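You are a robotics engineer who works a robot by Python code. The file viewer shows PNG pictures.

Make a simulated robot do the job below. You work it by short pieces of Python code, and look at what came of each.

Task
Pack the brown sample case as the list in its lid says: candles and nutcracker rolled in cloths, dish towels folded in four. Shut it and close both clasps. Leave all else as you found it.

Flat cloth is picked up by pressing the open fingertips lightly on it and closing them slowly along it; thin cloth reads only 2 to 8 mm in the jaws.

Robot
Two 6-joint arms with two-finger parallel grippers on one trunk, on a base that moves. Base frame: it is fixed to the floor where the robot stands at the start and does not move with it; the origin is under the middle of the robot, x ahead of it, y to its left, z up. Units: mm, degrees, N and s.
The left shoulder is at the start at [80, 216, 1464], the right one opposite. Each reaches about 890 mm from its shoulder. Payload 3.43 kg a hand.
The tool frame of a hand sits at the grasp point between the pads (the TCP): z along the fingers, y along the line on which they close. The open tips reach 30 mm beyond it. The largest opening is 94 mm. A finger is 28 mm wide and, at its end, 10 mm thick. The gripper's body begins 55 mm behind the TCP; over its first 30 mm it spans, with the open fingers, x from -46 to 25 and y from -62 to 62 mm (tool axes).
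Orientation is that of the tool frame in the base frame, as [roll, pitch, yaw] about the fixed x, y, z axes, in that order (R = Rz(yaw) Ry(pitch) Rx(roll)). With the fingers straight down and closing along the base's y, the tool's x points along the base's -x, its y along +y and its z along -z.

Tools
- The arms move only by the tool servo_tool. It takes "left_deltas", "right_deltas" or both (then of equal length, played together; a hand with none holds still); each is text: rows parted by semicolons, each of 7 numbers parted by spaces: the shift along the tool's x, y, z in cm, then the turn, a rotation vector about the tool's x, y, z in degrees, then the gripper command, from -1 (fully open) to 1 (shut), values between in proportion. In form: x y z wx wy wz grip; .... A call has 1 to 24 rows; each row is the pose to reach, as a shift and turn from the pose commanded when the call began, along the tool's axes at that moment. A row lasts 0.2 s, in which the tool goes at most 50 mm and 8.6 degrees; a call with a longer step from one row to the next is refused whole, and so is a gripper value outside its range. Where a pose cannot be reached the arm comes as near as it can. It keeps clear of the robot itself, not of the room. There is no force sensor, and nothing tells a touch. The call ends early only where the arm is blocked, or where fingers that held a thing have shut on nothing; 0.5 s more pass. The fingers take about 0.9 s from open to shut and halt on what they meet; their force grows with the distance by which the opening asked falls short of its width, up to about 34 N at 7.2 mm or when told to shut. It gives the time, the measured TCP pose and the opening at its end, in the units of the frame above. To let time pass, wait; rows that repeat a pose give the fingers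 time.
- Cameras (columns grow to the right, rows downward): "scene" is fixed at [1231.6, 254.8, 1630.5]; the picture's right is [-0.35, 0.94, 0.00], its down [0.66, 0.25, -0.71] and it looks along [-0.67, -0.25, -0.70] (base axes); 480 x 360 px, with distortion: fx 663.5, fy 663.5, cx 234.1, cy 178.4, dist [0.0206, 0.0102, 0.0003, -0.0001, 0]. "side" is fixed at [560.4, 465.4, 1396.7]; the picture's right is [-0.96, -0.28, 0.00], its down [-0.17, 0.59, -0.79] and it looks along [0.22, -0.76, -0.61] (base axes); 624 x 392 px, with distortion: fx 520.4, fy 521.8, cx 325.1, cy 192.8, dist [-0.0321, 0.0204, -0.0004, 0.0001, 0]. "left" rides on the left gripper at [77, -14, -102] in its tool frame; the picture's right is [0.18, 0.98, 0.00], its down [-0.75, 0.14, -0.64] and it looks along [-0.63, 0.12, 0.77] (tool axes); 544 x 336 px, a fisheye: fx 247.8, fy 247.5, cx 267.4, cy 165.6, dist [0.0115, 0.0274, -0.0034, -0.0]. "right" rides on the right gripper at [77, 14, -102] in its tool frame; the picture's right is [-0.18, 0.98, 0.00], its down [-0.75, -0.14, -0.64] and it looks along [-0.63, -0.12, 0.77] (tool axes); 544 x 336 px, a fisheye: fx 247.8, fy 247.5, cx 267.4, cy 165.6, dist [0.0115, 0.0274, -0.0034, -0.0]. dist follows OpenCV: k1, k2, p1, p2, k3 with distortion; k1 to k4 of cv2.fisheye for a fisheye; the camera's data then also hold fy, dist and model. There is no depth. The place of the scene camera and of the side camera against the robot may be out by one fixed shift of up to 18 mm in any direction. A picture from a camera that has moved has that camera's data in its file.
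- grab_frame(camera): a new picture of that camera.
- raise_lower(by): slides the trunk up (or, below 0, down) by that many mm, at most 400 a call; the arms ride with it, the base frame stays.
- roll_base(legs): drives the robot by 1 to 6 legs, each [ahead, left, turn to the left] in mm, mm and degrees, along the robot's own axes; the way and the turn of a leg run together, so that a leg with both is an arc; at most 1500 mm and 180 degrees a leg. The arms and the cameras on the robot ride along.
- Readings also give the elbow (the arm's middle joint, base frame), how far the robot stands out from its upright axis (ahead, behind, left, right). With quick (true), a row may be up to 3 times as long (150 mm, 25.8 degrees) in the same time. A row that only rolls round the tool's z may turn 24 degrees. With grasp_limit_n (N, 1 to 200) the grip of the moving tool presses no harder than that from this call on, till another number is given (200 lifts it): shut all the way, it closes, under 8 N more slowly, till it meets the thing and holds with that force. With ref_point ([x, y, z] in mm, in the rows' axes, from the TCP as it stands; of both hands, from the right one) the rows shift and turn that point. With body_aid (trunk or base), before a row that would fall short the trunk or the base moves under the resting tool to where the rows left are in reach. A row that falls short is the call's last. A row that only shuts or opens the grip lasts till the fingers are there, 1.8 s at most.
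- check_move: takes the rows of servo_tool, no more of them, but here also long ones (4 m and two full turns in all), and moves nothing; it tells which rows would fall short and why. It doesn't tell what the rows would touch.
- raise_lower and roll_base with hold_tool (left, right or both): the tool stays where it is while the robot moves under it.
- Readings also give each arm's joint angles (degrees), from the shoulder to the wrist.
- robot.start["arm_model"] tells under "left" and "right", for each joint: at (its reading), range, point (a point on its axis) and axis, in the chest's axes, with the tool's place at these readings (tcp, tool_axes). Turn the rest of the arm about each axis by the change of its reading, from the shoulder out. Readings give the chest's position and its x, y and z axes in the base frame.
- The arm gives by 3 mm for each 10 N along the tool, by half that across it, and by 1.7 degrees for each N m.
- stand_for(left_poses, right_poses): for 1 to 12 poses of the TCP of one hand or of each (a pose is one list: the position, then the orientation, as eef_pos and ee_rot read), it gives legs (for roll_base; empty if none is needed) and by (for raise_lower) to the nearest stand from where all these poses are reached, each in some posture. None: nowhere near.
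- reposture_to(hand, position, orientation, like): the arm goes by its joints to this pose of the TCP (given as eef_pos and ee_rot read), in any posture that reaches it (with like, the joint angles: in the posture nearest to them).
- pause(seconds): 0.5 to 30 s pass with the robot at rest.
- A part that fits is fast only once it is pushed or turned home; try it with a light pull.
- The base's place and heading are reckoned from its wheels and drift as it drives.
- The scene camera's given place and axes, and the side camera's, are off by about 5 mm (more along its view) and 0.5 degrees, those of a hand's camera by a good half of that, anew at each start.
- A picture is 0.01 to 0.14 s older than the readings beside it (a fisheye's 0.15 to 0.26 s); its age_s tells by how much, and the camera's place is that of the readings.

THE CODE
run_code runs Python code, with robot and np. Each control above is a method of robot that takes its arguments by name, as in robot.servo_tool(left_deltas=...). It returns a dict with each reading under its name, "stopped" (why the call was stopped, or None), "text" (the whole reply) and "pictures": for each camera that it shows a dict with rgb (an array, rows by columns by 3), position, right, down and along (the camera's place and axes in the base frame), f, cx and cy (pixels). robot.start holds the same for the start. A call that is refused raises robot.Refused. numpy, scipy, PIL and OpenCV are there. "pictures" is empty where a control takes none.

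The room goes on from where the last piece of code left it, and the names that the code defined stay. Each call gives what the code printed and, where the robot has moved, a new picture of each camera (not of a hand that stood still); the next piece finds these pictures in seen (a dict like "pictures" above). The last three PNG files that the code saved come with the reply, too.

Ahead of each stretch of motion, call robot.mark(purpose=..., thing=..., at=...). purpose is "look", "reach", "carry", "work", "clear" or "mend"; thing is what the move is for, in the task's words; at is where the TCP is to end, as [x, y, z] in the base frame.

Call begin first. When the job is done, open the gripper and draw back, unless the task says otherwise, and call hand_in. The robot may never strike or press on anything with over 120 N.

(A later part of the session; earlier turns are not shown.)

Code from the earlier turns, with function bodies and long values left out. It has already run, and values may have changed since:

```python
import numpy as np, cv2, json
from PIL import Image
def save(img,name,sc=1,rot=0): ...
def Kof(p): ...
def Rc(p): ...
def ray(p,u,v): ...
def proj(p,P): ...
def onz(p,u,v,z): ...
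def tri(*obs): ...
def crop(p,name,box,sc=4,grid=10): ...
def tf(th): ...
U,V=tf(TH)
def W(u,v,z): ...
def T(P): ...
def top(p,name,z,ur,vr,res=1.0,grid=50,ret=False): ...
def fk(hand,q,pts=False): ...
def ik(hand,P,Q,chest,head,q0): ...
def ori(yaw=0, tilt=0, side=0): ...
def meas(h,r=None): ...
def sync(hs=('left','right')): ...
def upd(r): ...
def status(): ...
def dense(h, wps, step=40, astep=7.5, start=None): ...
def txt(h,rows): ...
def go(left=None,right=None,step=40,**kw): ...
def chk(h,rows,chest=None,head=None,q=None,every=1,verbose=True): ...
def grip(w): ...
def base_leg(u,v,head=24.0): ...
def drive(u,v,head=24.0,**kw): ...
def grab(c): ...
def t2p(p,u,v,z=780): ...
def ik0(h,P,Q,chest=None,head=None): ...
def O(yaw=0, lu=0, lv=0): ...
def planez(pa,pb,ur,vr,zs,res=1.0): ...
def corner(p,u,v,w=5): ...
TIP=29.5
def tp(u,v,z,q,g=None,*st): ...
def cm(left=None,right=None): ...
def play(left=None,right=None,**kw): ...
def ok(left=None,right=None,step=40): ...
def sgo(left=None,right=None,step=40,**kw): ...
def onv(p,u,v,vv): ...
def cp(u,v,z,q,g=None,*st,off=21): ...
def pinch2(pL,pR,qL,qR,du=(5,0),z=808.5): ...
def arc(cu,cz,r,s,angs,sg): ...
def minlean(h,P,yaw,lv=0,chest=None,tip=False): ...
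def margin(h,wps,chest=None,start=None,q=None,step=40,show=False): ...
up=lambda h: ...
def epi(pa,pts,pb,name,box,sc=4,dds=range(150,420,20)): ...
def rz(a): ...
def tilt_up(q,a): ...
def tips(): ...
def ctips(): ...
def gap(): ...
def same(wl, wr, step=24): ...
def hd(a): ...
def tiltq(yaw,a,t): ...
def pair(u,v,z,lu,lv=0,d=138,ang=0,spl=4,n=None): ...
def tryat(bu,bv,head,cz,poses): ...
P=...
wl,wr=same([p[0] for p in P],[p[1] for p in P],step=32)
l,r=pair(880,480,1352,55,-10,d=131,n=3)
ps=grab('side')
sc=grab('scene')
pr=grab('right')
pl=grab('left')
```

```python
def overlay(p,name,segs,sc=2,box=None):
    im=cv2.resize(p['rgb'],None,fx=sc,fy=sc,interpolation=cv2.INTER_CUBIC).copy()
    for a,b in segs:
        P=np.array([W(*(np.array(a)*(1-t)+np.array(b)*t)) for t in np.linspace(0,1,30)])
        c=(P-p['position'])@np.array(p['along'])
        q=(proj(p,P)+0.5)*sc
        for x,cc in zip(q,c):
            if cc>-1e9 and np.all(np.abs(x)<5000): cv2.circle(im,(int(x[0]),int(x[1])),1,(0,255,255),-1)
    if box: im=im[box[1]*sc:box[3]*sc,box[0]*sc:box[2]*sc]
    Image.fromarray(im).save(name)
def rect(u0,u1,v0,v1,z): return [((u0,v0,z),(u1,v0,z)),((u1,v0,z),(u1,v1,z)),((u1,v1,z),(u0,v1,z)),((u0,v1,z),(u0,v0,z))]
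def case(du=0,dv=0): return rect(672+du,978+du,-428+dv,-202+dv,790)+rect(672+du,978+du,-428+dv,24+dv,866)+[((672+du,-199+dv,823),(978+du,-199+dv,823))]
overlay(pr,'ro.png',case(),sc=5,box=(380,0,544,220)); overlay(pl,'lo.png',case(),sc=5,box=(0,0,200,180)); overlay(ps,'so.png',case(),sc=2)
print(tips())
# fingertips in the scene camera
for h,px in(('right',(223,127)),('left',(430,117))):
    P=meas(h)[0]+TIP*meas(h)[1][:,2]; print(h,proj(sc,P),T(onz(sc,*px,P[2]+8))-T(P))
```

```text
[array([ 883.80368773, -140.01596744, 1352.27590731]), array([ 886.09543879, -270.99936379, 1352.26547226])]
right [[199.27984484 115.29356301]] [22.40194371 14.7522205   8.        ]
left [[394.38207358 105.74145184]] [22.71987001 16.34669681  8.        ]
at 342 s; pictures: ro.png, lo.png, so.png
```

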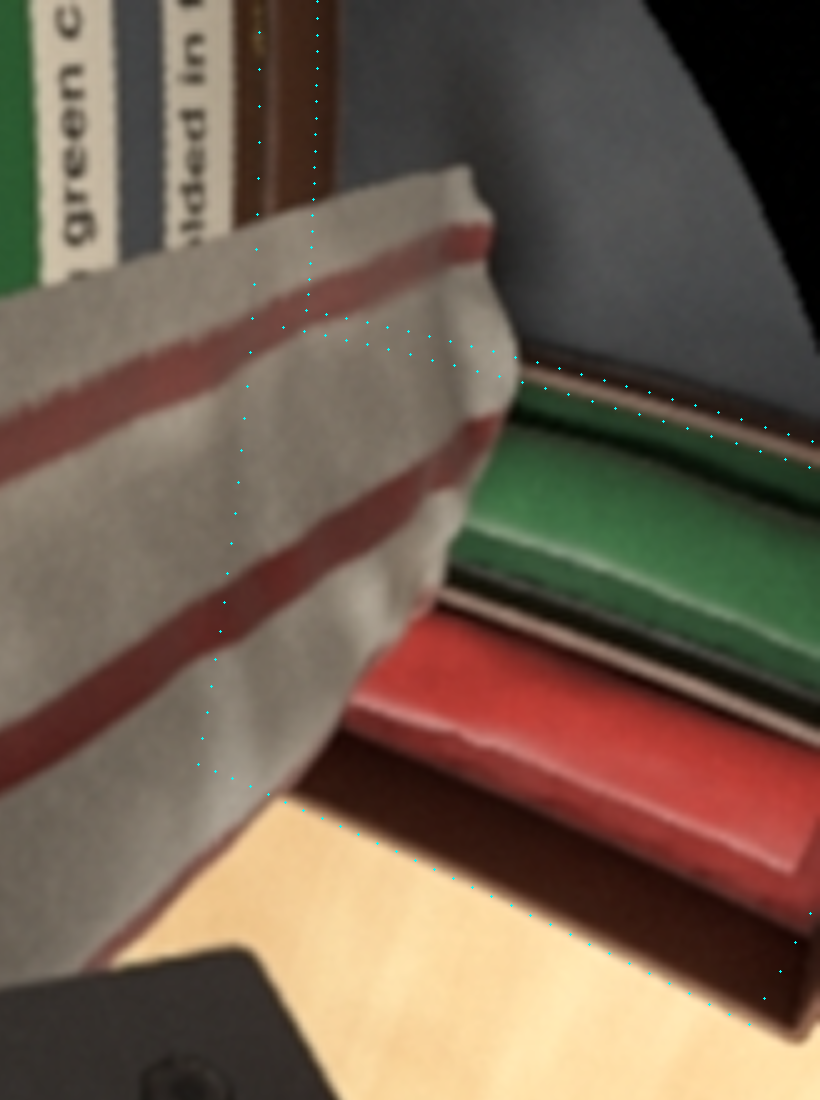

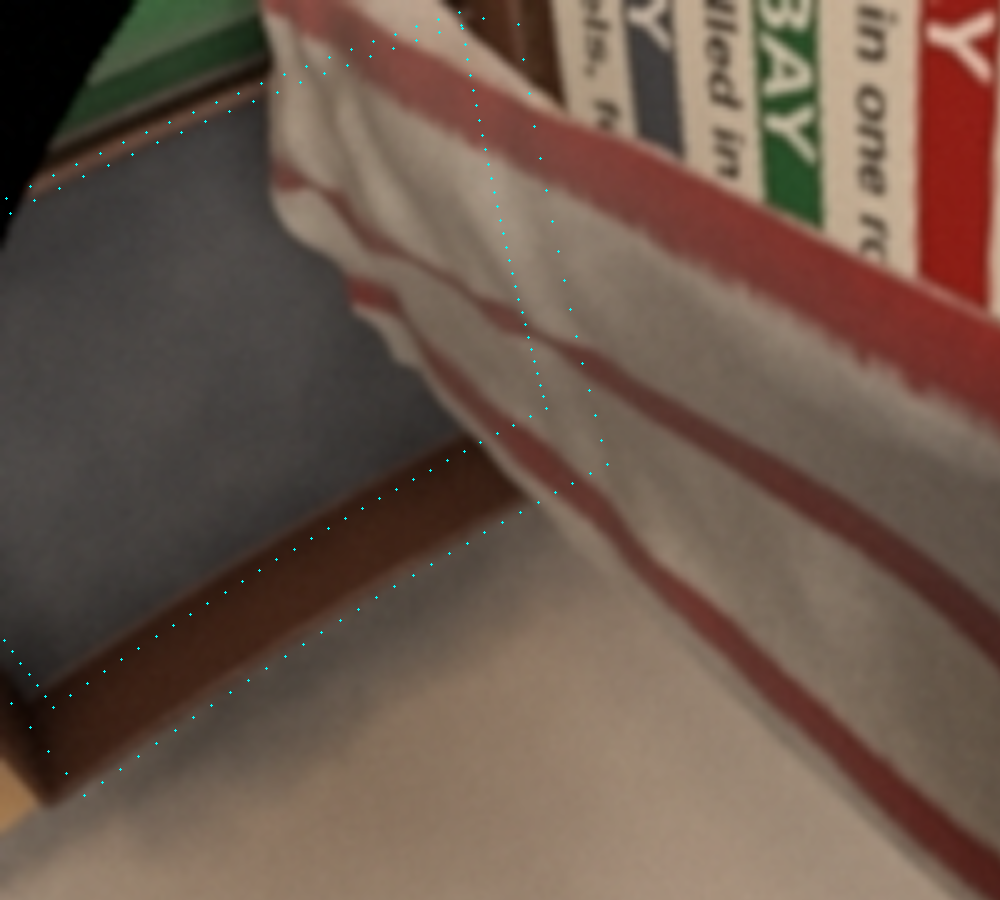

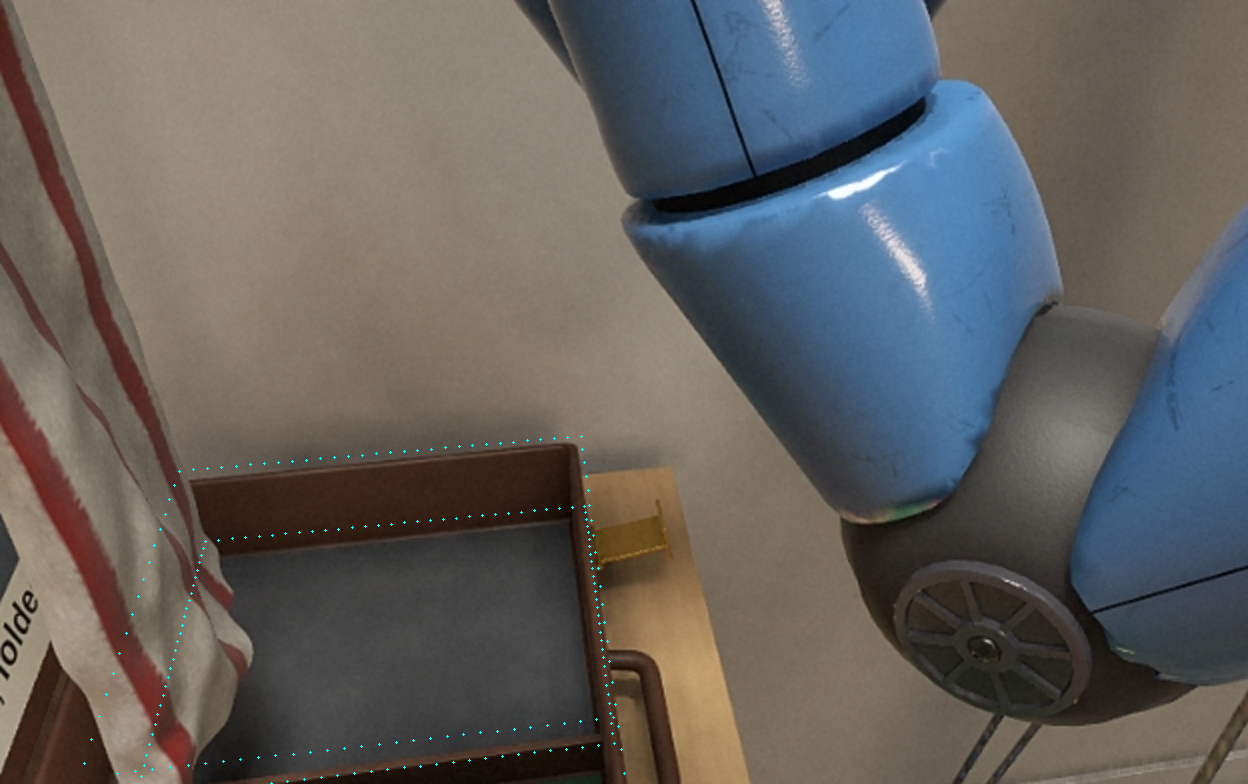

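```python
robot.mark(purpose='carry',thing='white dish towel',at=W(920,-308,1280).tolist())
P=[pair(915,-270,1352,54,-12,d=131),pair(935,-308,1335,52,-14,d=131),pair(940,-308,1262,48,-14,d=131)]
wl,wr=same([p[0] for p in P],[p[1] for p in P],step=22)
print(margin('left',wl),margin('right',wr))
sgo(wl,wr); status(); print(gap())
ps=grab('side'); sc=grab('scene'); pr=grab('right'); pl=grab('left')
crop(ps,'s.png',(0,150,340,392),sc=3,grid=20); save(np.vstack([pl['rgb'],pr['rgb']]),'lr.png',2)
```

```text
{'n': 11, 'err': np.float64(0.0), 'j4': (np.float64(95.9), np.float64(120.0)), 'j6': (np.float64(-98.8), np.float64(-82.7)), 'j5': (np.float64(-20.4), np.float64(-14.2)), 'j7': (np.float64(-69.0), np.float64(-60.7)), 'end': [-42.2, 35.6, 0.0, 95.9, -14.2, -82.7, -60.7]} {'n': 11, 'err': np.float64(0.0), 'j4': (np.float64(124.9), np.float64(140.7)), 'j6': (np.float64(-110.9), np.float64(-96.8)), 'j5': (np.float64(-6.6), np.float64(-1.4)), 'j7': (np.float64(-97.3), np.float64(-92.5)), 'end': [10.8, 20.6, 0.0, 124.9, -2.2, -96.8, -97.3]}
left T [ 918.7 -235.5 1280.1] cmd [ 919.2 -233.4 1280.8] rot err 0.3 w 3.4 q [-42.3, 35.5, 0.0, 96.0, -14.5, -82.7, -60.7]
right T [ 918.3 -369.2 1281.9] cmd [ 918.4 -368.4 1281.4] rot err 0.3 w 6.8 q [10.6, 20.6, 0.0, 125.1, -2.2, -96.7, -97.0]
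base T [323.1 -53. ] head 24.3 chest z 1501.7 t 345.8 stopped None
(129.8, 131.0)
at 346 s; pictures: scene, right, left, side, s.png, lr.png
```

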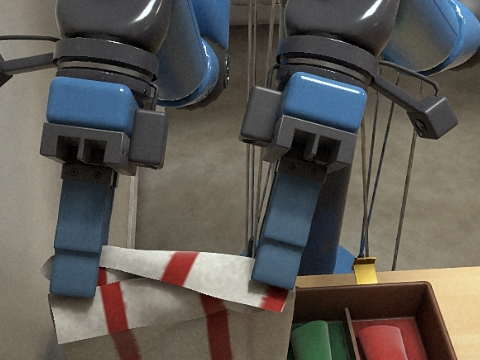

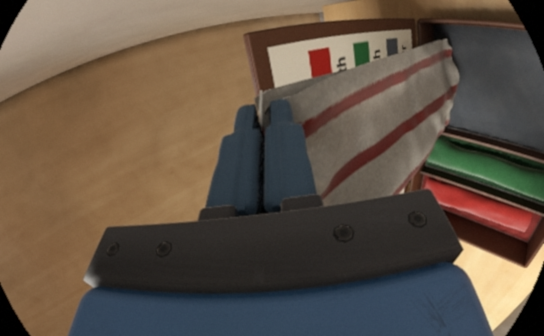

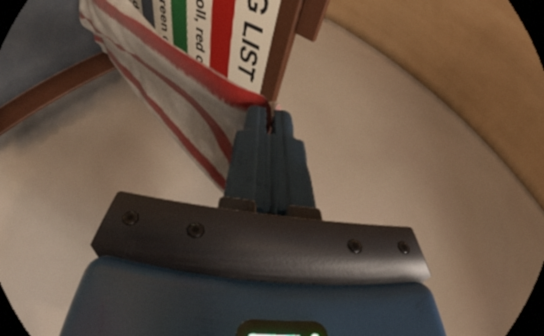

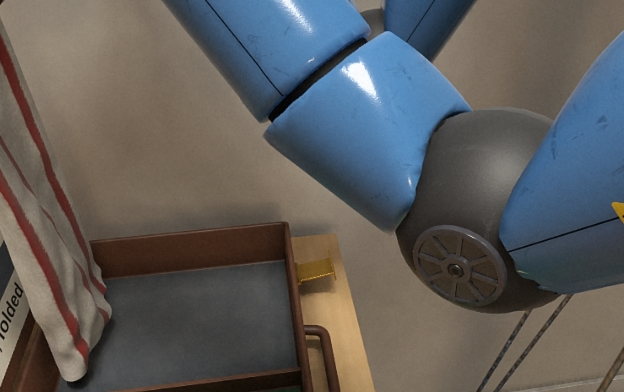

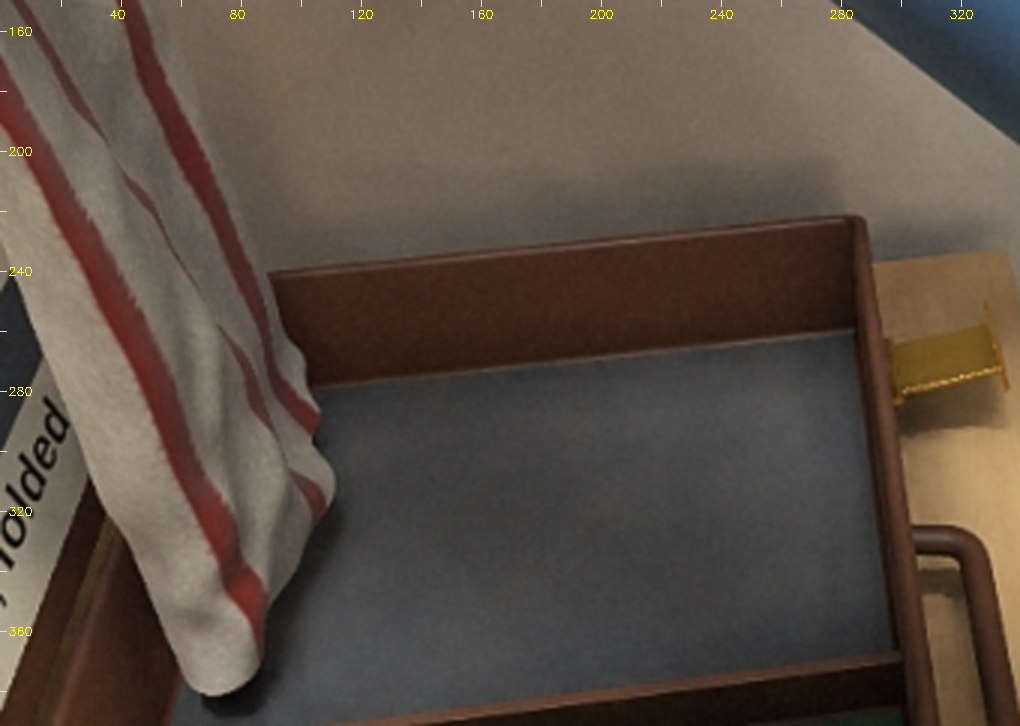

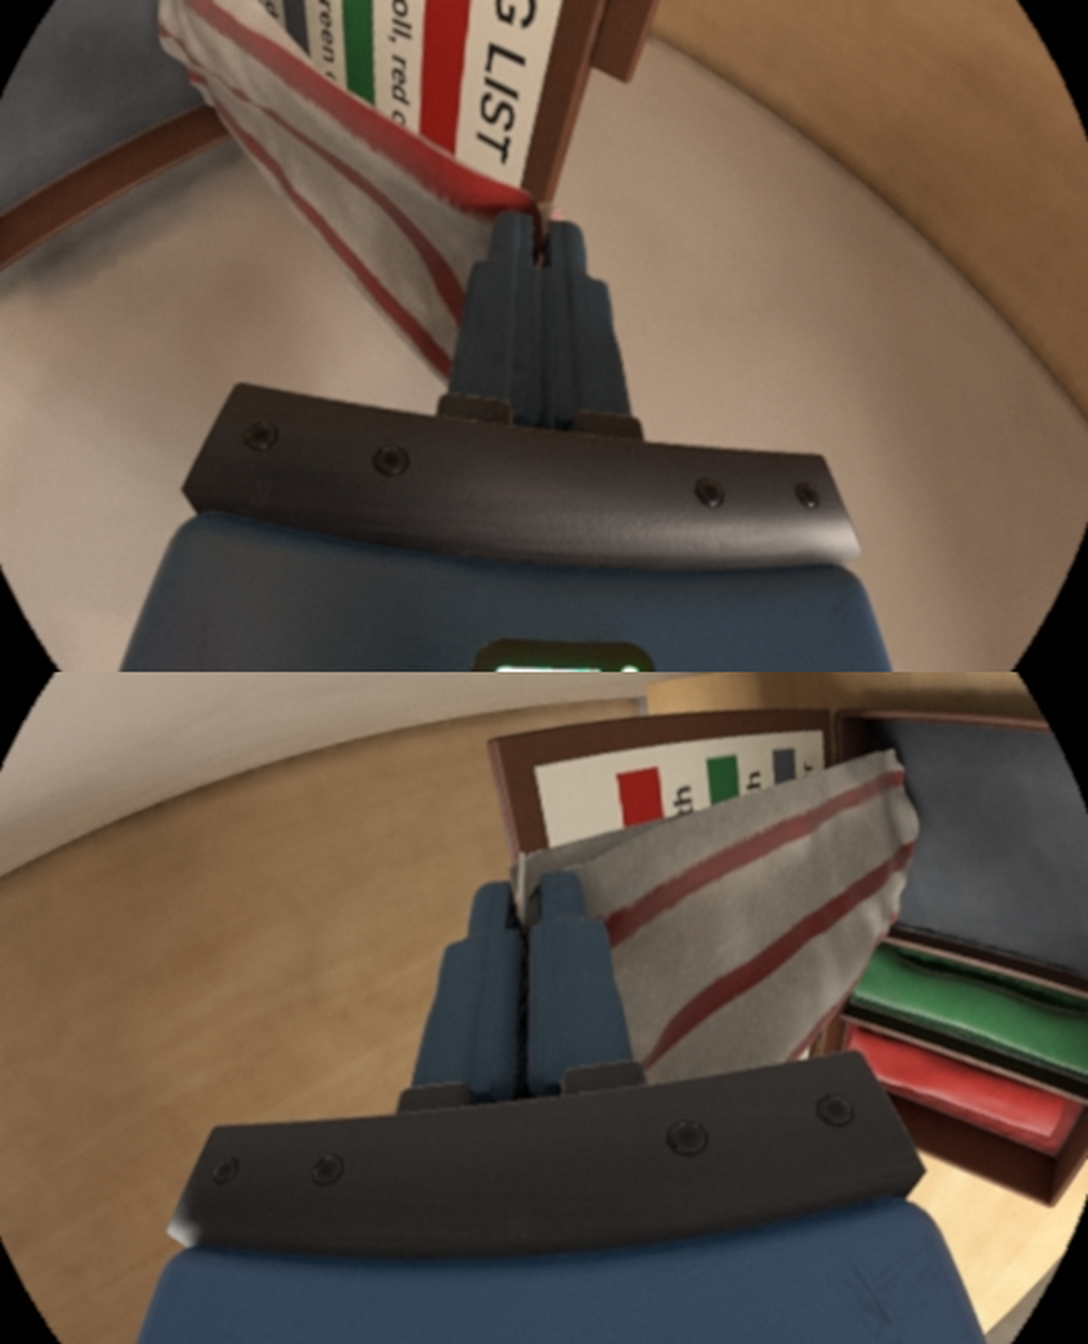

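```python
robot.mark(purpose='work',thing='white dish towel',at=W(665,-308,1030).tolist())
P=[pair(922,-308,1250,47,-14,d=130,n=2),pair(895,-308,1232,45,-14,d=130,n=2),pair(840,-308,1178,40,-14,d=130,n=4)]
sgo([p[0] for p in P],[p[1] for p in P]); status(); print(gap())
ps=grab('side'); pr=grab('right'); pl=grab('left')
crop(ps,'s.png',(0,150,340,392),sc=3,grid=20); crop(pr,'rc.png',(340,10,544,200),sc=5)
```

```text
left T [ 820.7 -235.1 1199.8] cmd [ 822.  -233.9 1199.5] rot err 0.4 w 3.4 q [-49.0, 23.0, 0.0, 105.1, -15.1, -87.4, -52.7]
right T [ 820.5 -368.4 1201.3] cmd [ 821.3 -367.9 1200.3] rot err 0.2 w 6.8 q [13.1, 3.4, 0.0, 135.1, -1.7, -97.4, -99.9]
base T [323.1 -53. ] head 24.3 chest z 1501.7 t 349.0 stopped None
(129.4, 130.0)
at 350 s; pictures: scene, right, left, side, s.png, rc.png
```

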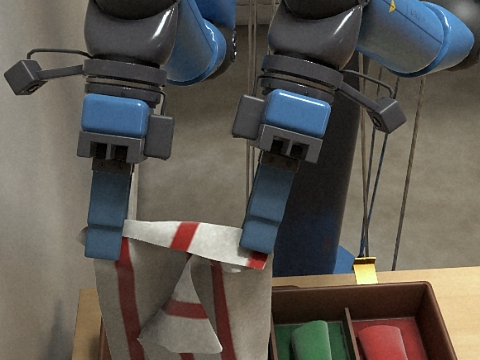

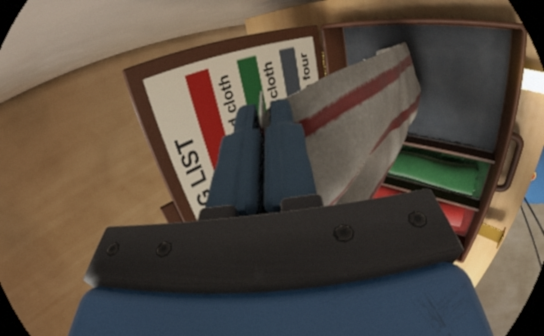

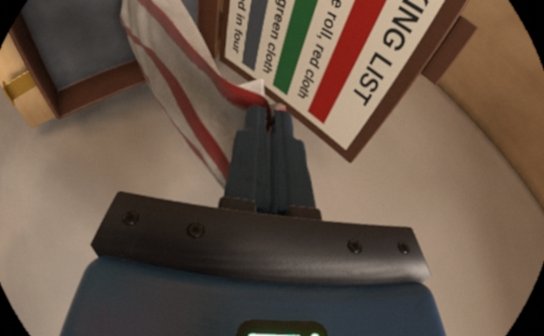

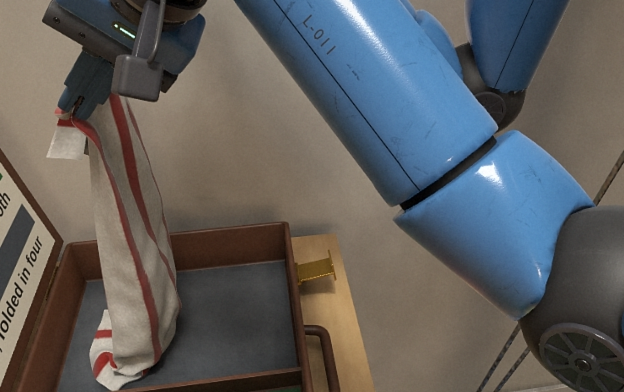

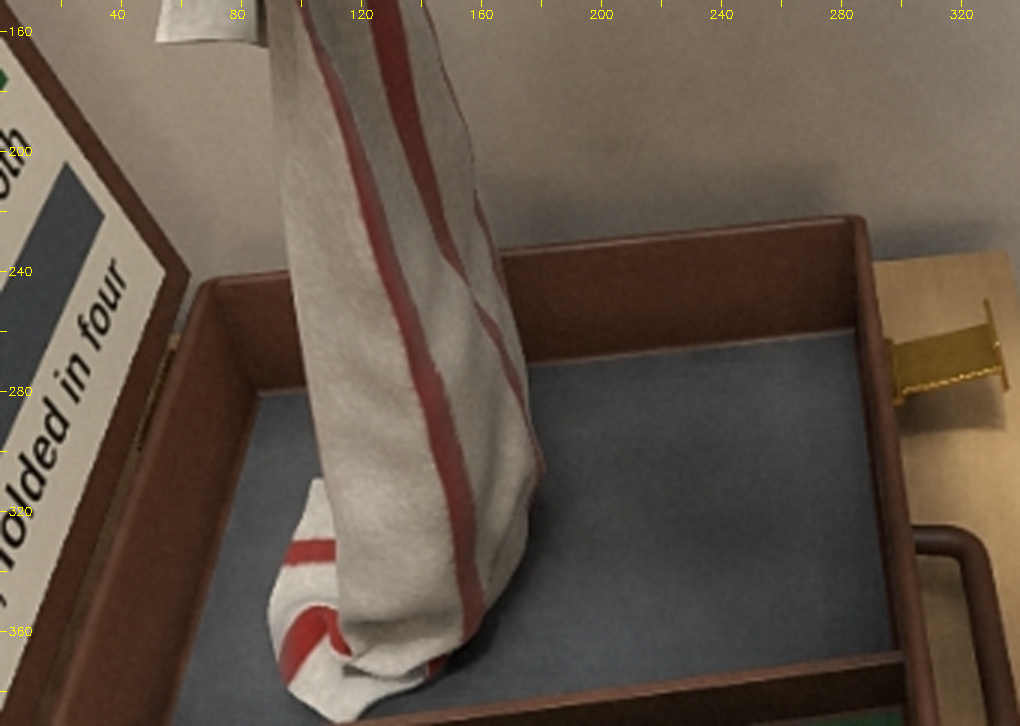

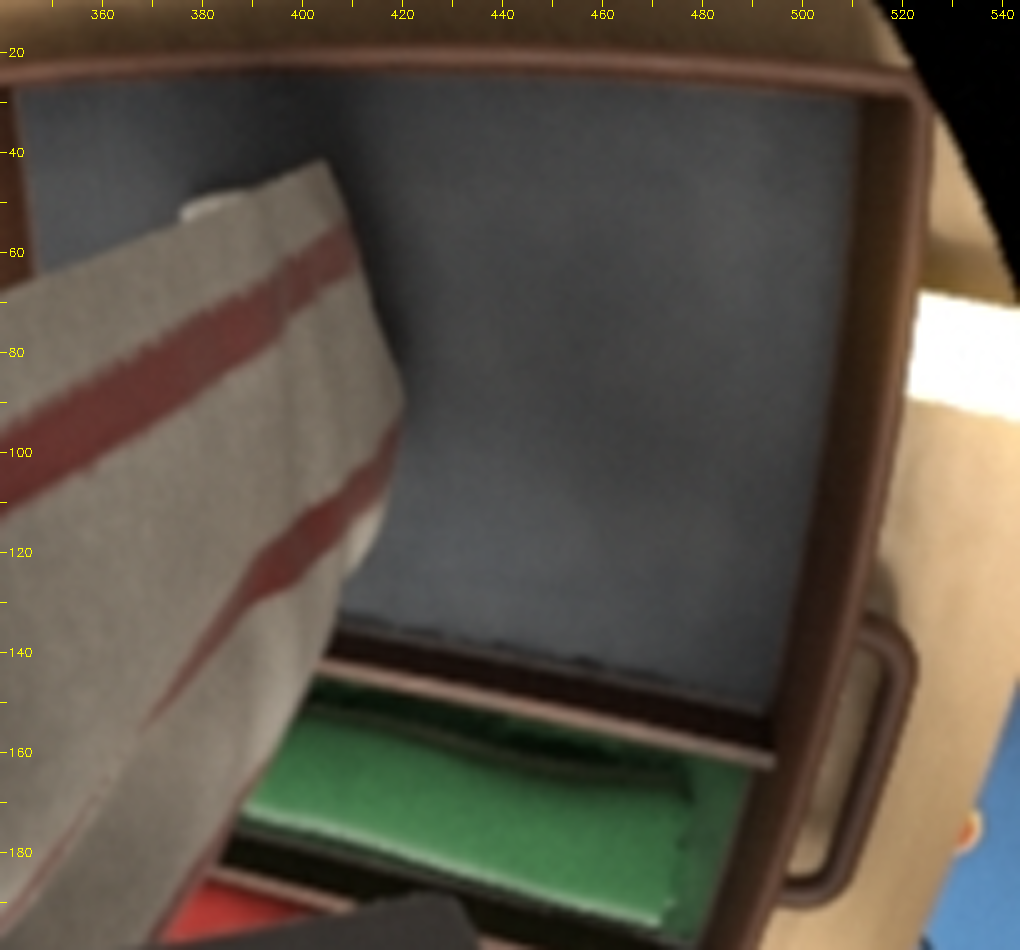

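```python
robot.mark(purpose='mend',thing='white dish towel',at=W(900,250,1380).tolist())
P=[pair(880,-308,1270,48,-14,d=130),pair(900,-300,1385,58,-12,d=130),pair(930,-150,1390,58,-4,d=130),pair(960,-40,1390,58,0,d=130)]
wl,wr=same([p[0] for p in P],[p[1] for p in P],step=34)
print(margin('left',wl),margin('right',wr))
sgo(wl,wr)
drive(290,255); status(); print(gap())
pr=grab('right'); pl=grab('left')
save(np.vstack([pl['rgb'],pr['rgb']]),'lr.png',2)
```

```text
{'n': 16, 'err': np.float64(0.0), 'j4': (np.float64(106.0), np.float64(124.7)), 'j6': (np.float64(-102.5), np.float64(-88.0)), 'j5': (np.float64(-24.3), np.float64(-12.2)), 'j7': (np.float64(-82.7), np.float64(-55.0)), 'end': [-19.1, 35.4, 0.0, 124.7, -12.2, -102.5, -82.7]} {'n': 16, 'err': np.float64(0.0), 'j4': (np.float64(123.6), np.float64(139.3)), 'j6': (np.float64(-110.5), np.float64(-99.5)), 'j5': (np.float64(-14.9), np.float64(2.6)), 'j7': (np.float64(-99.4), np.float64(-81.4)), 'end': [-21.7, 35.8, 0.0, 123.6, -14.9, -102.1, -81.4]}
left T [ 905.5  314.8 1406.5] cmd [ 905.5  314.8 1406.5] rot err 0.0 w 3.4 q [-19.2, 35.6, 0.0, 124.9, -12.4, -103.2, -82.8]
right T [ 904.9  183.3 1406.5] cmd [ 904.9  183.3 1406.5] rot err 0.0 w 6.8 q [-22.0, 36.0, 0.0, 123.6, -15.0, -102.3, -81.5]
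base T [294. 244.] head 23.9 chest z 1501.7 t 357.0 stopped None
(127.3, 127.3)
at 359 s; pictures: scene, right, left, side, lr.png
```

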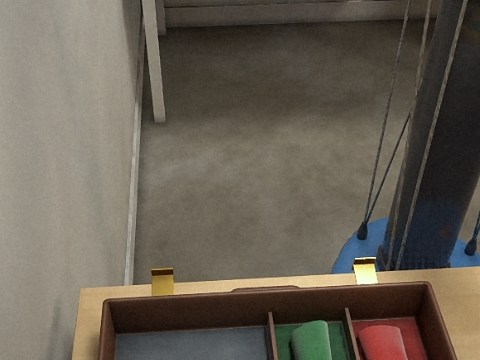

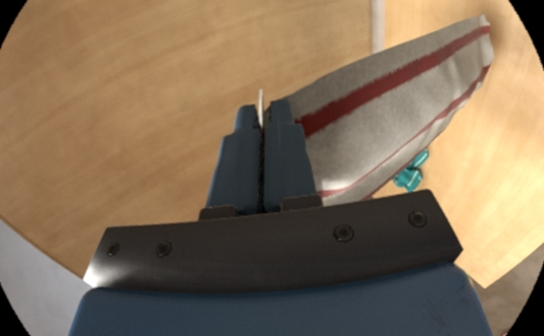

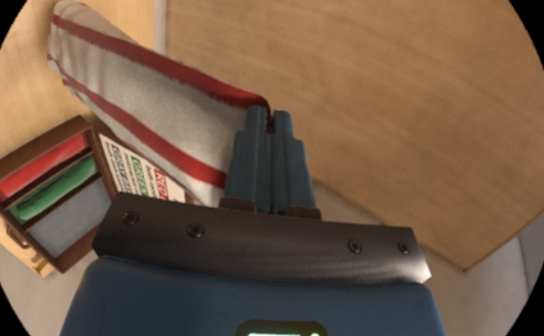

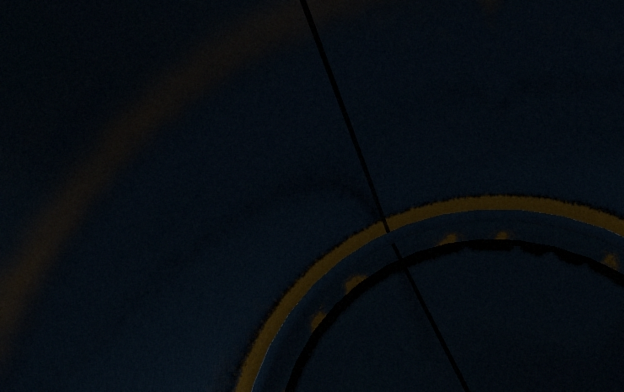

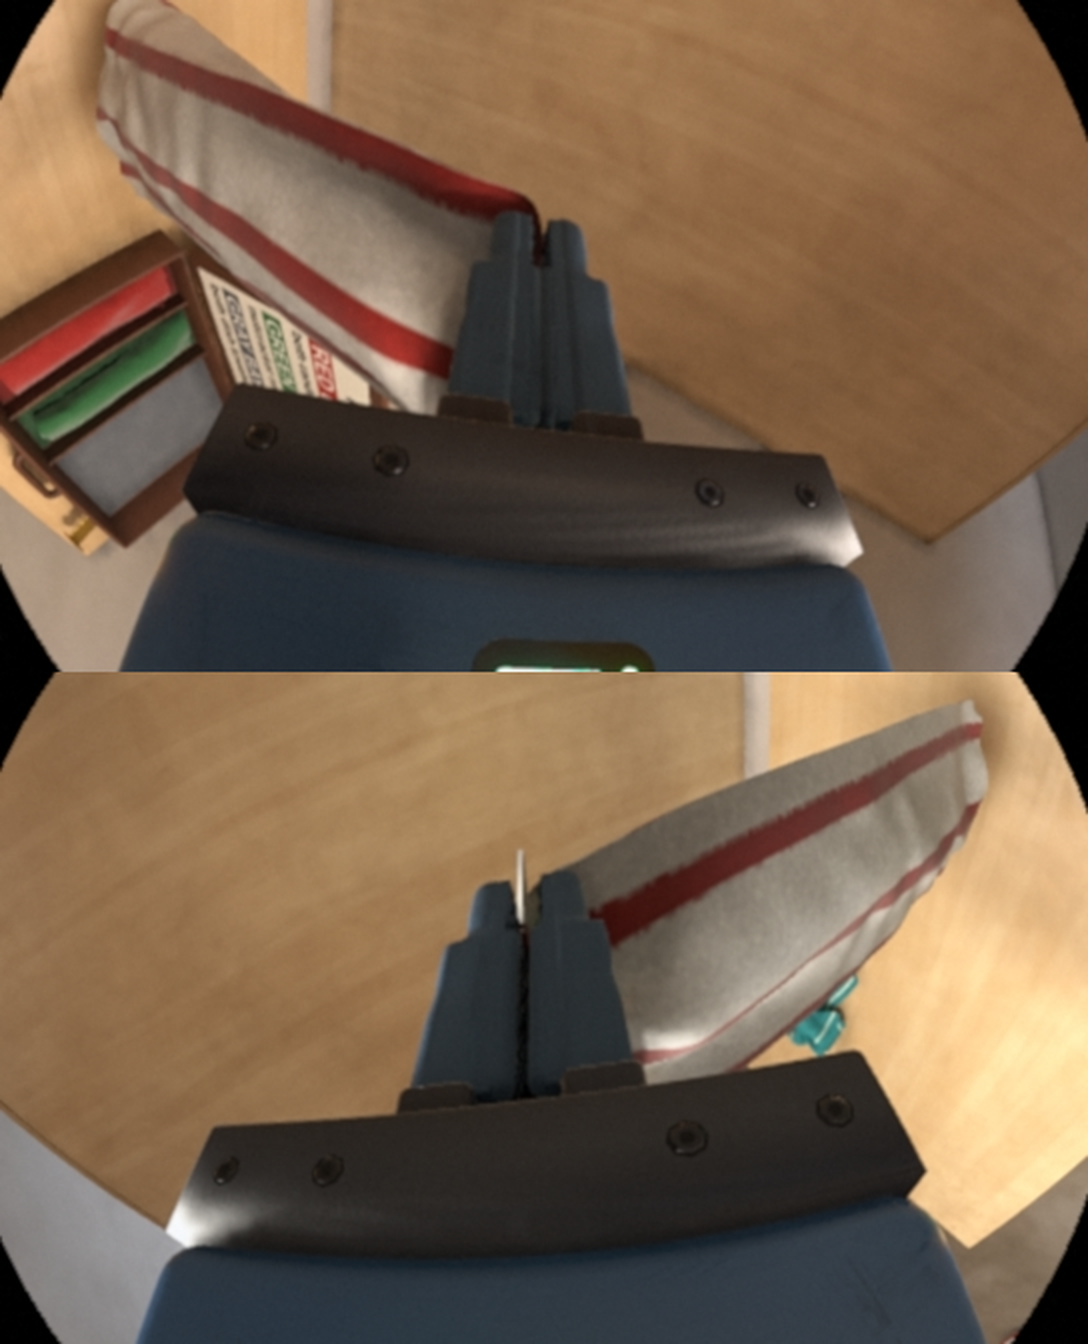

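```python
robot.mark(purpose='mend',thing='white dish towel',at=W(715,300,835).tolist())
P=[pair(1100,290,1350,60,0,d=130),pair(1185,300,1290,60,0,d=130),pair(1185,300,1260,60,0,d=130),pair(1150,300,1240,56,0,d=130),pair(1090,300,1190,50,0,d=130),pair(900,300,1000,25,0,d=130),pair(750,300,850,5,0,d=130),pair(715,300,815,0,0,d=130)]
wl,wr=same([p[0] for p in P],[p[1] for p in P],step=32)
print(margin('left',wl),margin('right',wr))
sgo(wl,wr); status(); print(gap())
pr=grab('right'); pl=grab('left')
save(np.vstack([pl['rgb'],pr['rgb']]),'lr.png',2)
top(pr,'rt.png',784,(640,1240),(160,460),res=0.6); top(pl,'lt.png',784,(640,1240),(160,460),res=0.6)
```

```text
{'n': 34, 'err': np.float64(0.0), 'j4': (np.float64(59.3), np.float64(119.9)), 'j6': (np.float64(-98.5), np.float64(-50.2)), 'j5': (np.float64(-10.4), np.float64(4.0)), 'j7': (np.float64(-84.9), np.float64(-78.3)), 'end': [-12.3, 1.3, 0.0, 78.7, 4.0, -79.2, -78.3]} {'n': 34, 'err': np.float64(0.0), 'j4': (np.float64(47.1), np.float64(117.8)), 'j6': (np.float64(-97.3), np.float64(-45.7)), 'j5': (np.float64(-15.7), np.float64(3.6)), 'j7': (np.float64(-80.4), np.float64(-61.5)), 'end': [-29.4, 8.6, 0.0, 69.8, 3.6, -76.5, -61.5]}
left T [714.5 368.2 845.3] cmd [715.  367.1 844.4] rot err 0.6 w 3.3 q [-12.5, 1.0, 0.0, 79.3, 4.3, -78.9, -78.2]
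right T [715.1 235.5 845. ] cmd [715.  232.9 844.4] rot err 0.4 w 6.8 q [-29.3, 8.4, 0.0, 70.2, 3.5, -76.4, -61.8]
base T [294. 244.] head 23.9 chest z 1501.8 t 367.8 stopped None
(128.3, 130.0)
at 368 s; pictures: scene, right, left, side, lr.png, rt.png, lt.png
```

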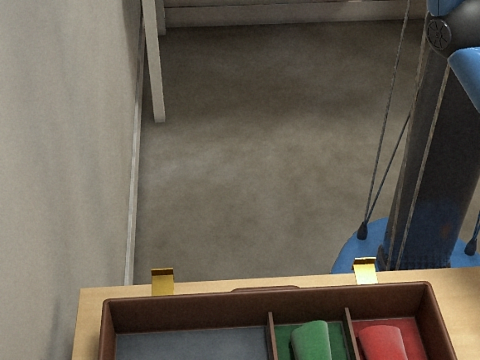

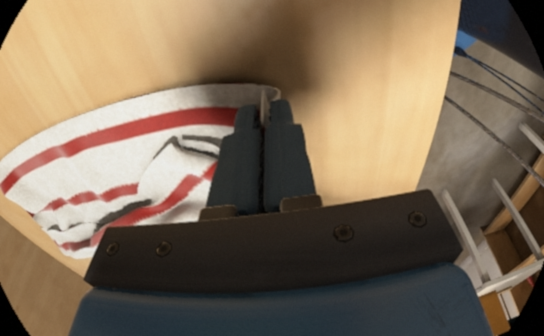

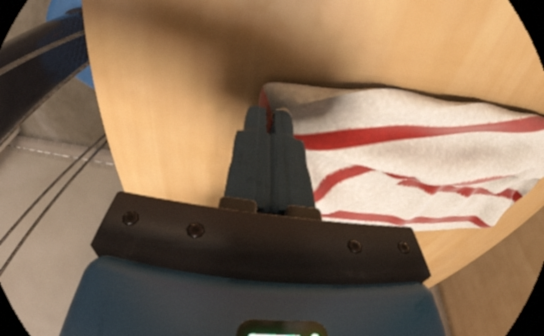

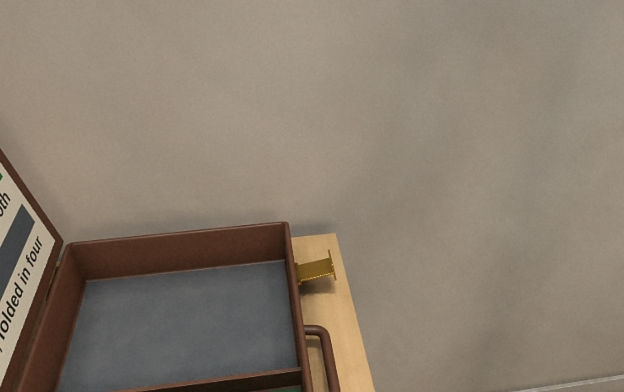

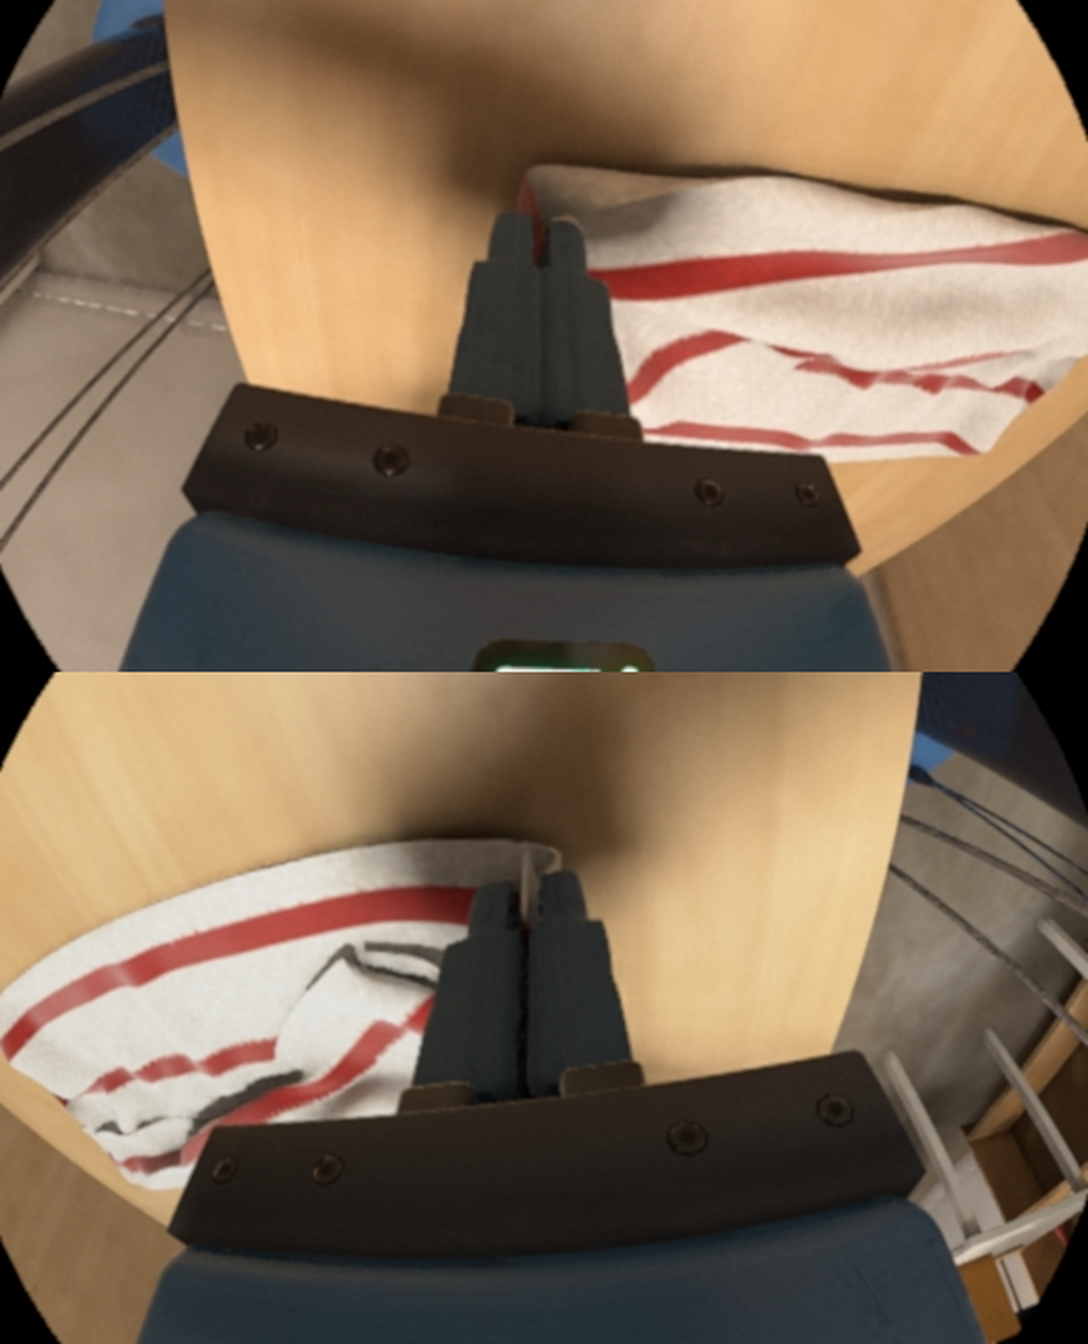

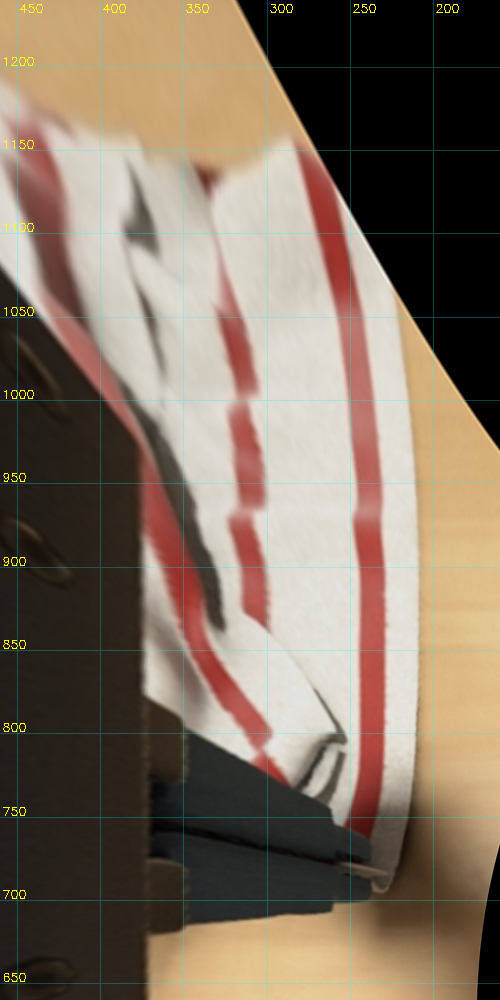

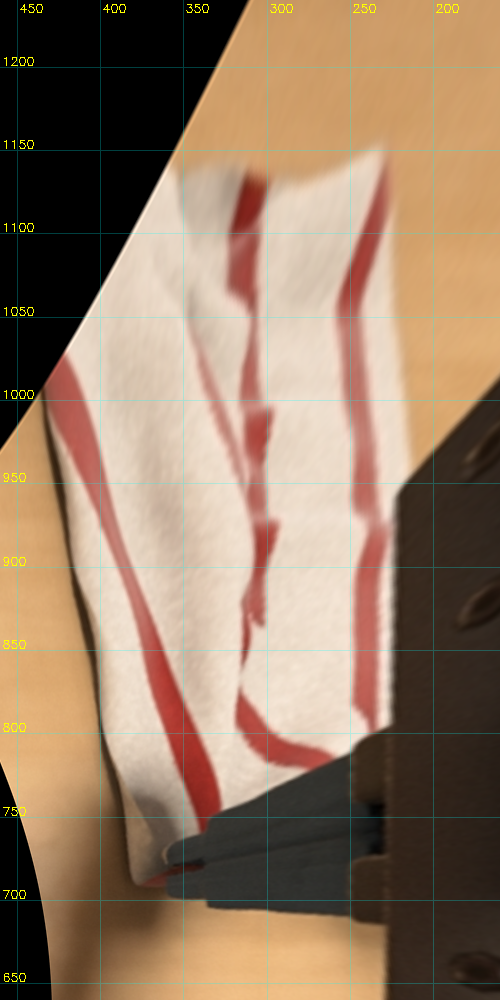

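```python
robot.mark(purpose='mend',thing='white dish towel',at=W(760,225,880).tolist())
qR=O(90,0,0)
wr=[tp(703,234,795,qR,1,-2),tp(697,234,785,qR,1,-2),tp(697,234,785,qR,grip(16),-1),tp(672,234,785,qR,grip(56),-4),tp(632,234,785,qR,None,-4),tp(628,232,810,qR,None,-2),tp(690,222,850,O(90,0,4),grip(40),-3),tp(765,222,855,O(90,0,4),grip(34),-3)]
wl=[tp(706,364,806,O(-90,0,-4),1,-2),tp(700,364,797,O(-90,0,-8),1,-2),tp(700,364,797,O(-90,0,-16),1,-3)]
print(margin('left',wl),margin('right',wr))
sgo(wl,wr); status()
pr=grab('right'); pl=grab('left')
save(np.vstack([pl['rgb'],pr['rgb']]),'lr.png',2)
top(pr,'rt.png',786,(620,940),(170,420),res=0.33)
```

```text
{'n': 7, 'err': np.float64(0.0), 'j4': (np.float64(75.9), np.float64(78.1)), 'j6': (np.float64(-78.3), np.float64(-74.3)), 'j5': (np.float64(4.0), np.float64(16.6)), 'j7': (np.float64(-88.8), np.float64(-77.3)), 'end': [-5.5, -0.7, 0.0, 75.9, 16.6, -74.3, -88.8]} {'n': 21, 'err': np.float64(0.0), 'j4': (np.float64(63.5), np.float64(84.2)), 'j6': (np.float64(-84.4), np.float64(-72.6)), 'j5': (np.float64(0.0), np.float64(3.7)), 'j7': (np.float64(-66.4), np.float64(-51.9)), 'end': [-24.1, 13.4, 0.0, 70.8, 3.7, -82.6, -66.4]}
left T [699.9 374.6 826. ] cmd [700.  372.1 825.4] rot err 0.2 w 3.4 q [-5.0, -1.0, 0.0, 76.4, 16.5, -74.4, -89.1]
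right T [763.8 221.6 884.9] cmd [765.  219.9 884.4] rot err 0.5 w 32.9 q [-24.7, 13.3, 0.0, 71.0, 3.2, -82.6, -66.0]
base T [294. 244.] head 23.9 chest z 1501.8 t 373.0 stopped None
at 373 s; pictures: scene, right, left, side, lr.png, rt.png
```

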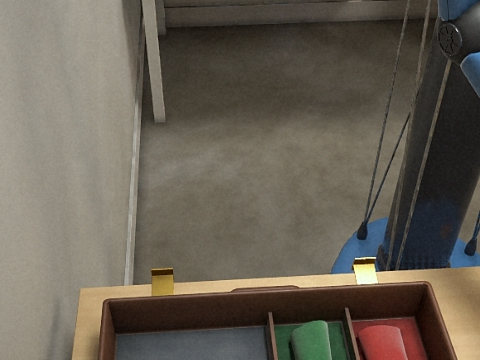

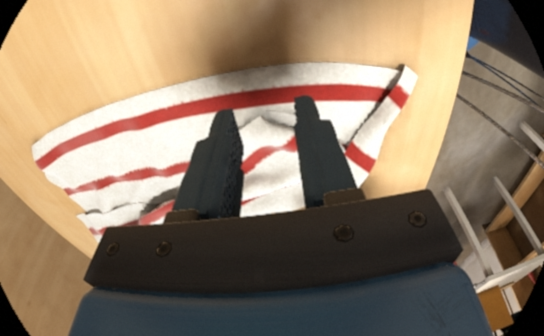

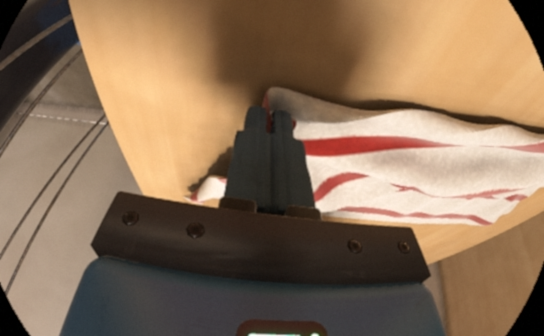

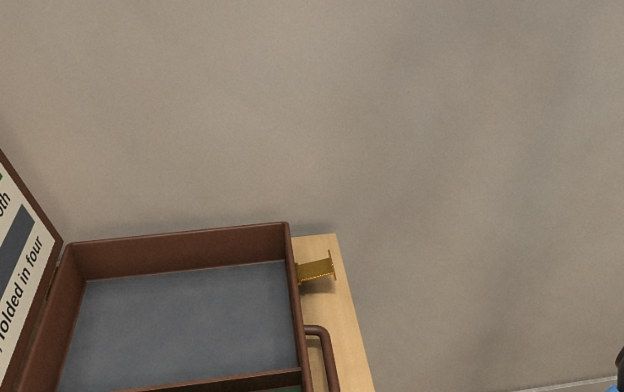

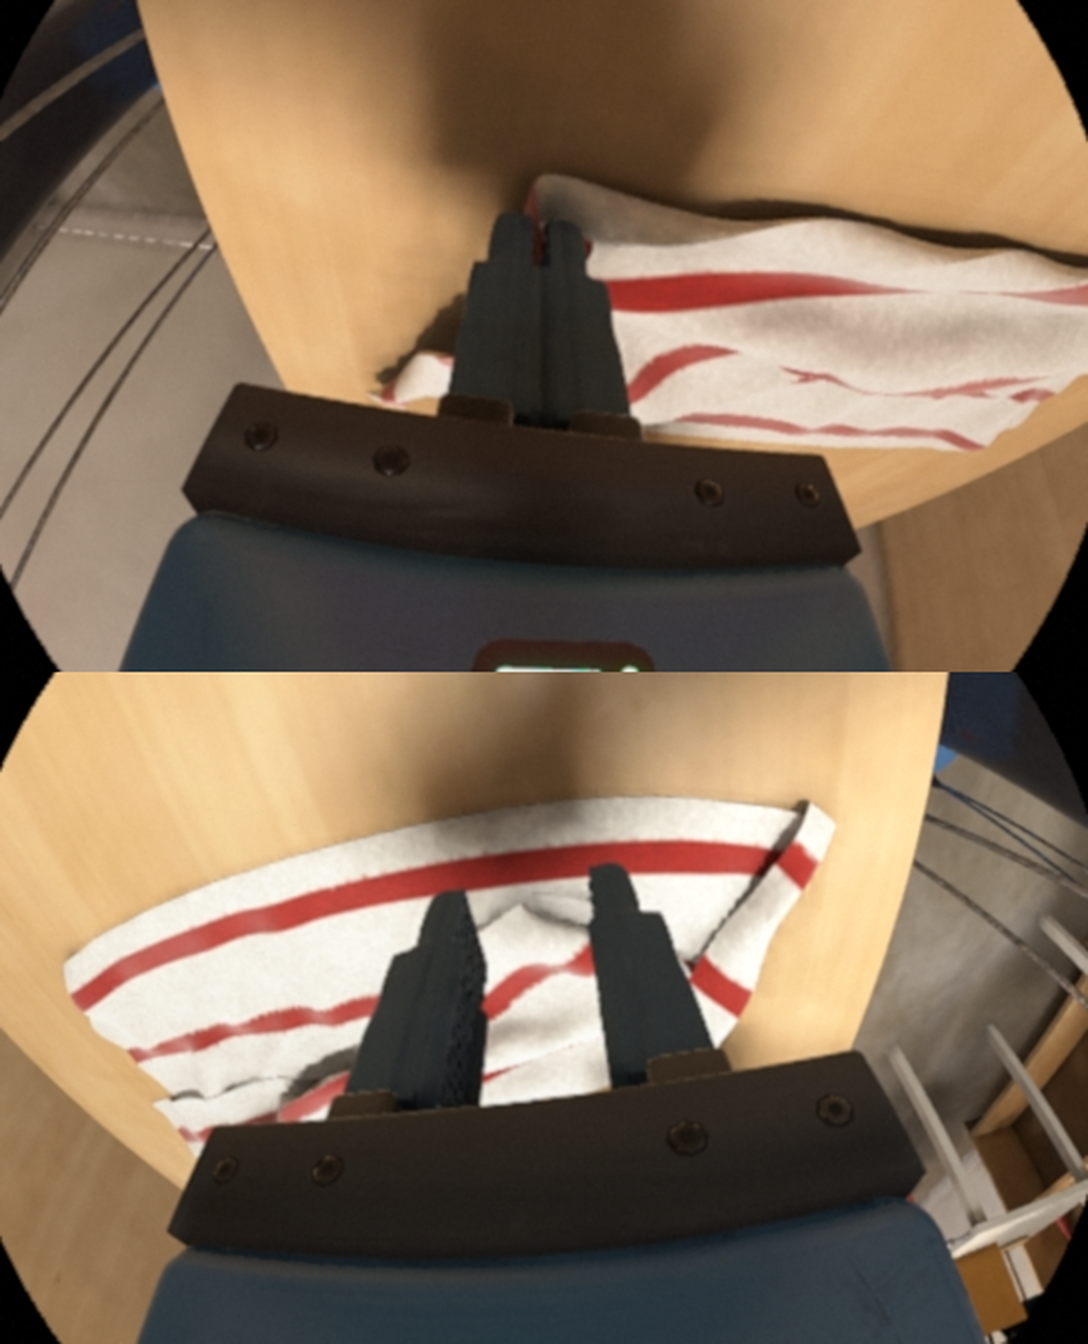

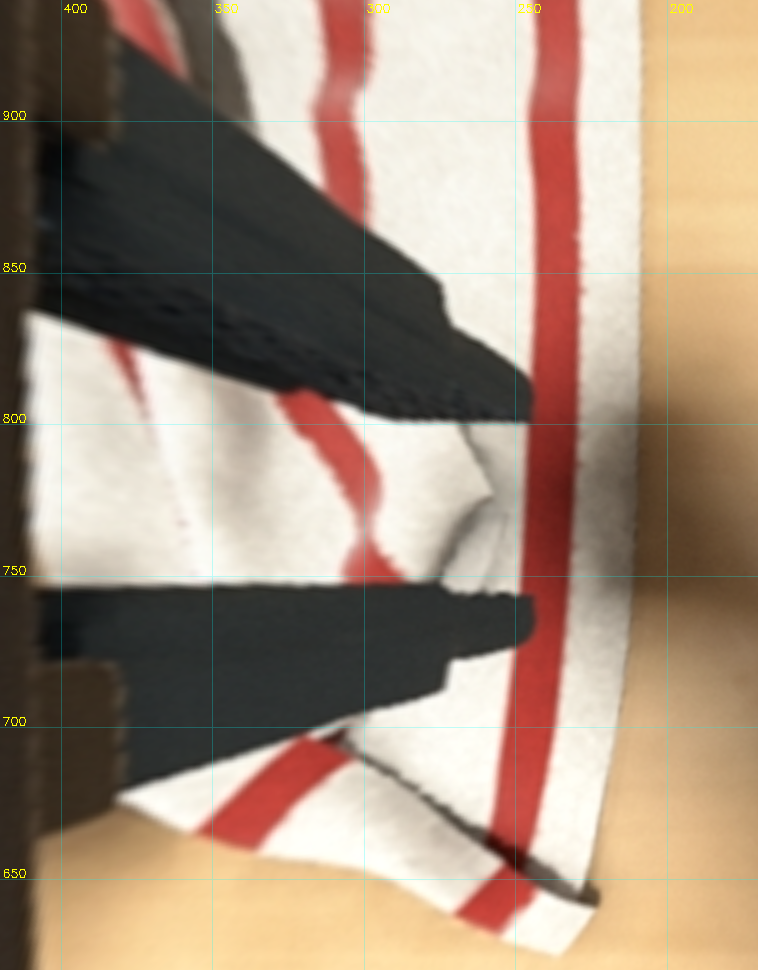

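```python
robot.mark(purpose='reach',thing='white dish towel',at=W(742,236,875).tolist())
sgo(None,[tp(742,236,848,O(90,0,4),grip(70),-3),(None,None,None,-1)]); status()
pr2=grab('right')
crop(pr2,'rc.png',(190,50,420,220),sc=5)
top(pr2,'rt.png',786,(620,880),(170,400),res=0.27,grid=20)
```

```text
left T [699.7 374.6 826.1] cmd [700.  372.1 825.4] rot err 0.2 w 3.4 q [-5.0, -1.0, 0.0, 76.4, 16.5, -74.4, -89.1]
right T [740.8 235.7 877.7] cmd [742.  233.9 877.4] rot err 0.5 w 69.9 q [-27.8, 11.0, 0.0, 72.8, 3.1, -81.9, -63.0]
base T [294. 244.] head 23.9 chest z 1501.8 t 374.0 stopped None
at 374 s; pictures: scene, right, side, rc.png, rt.png
```

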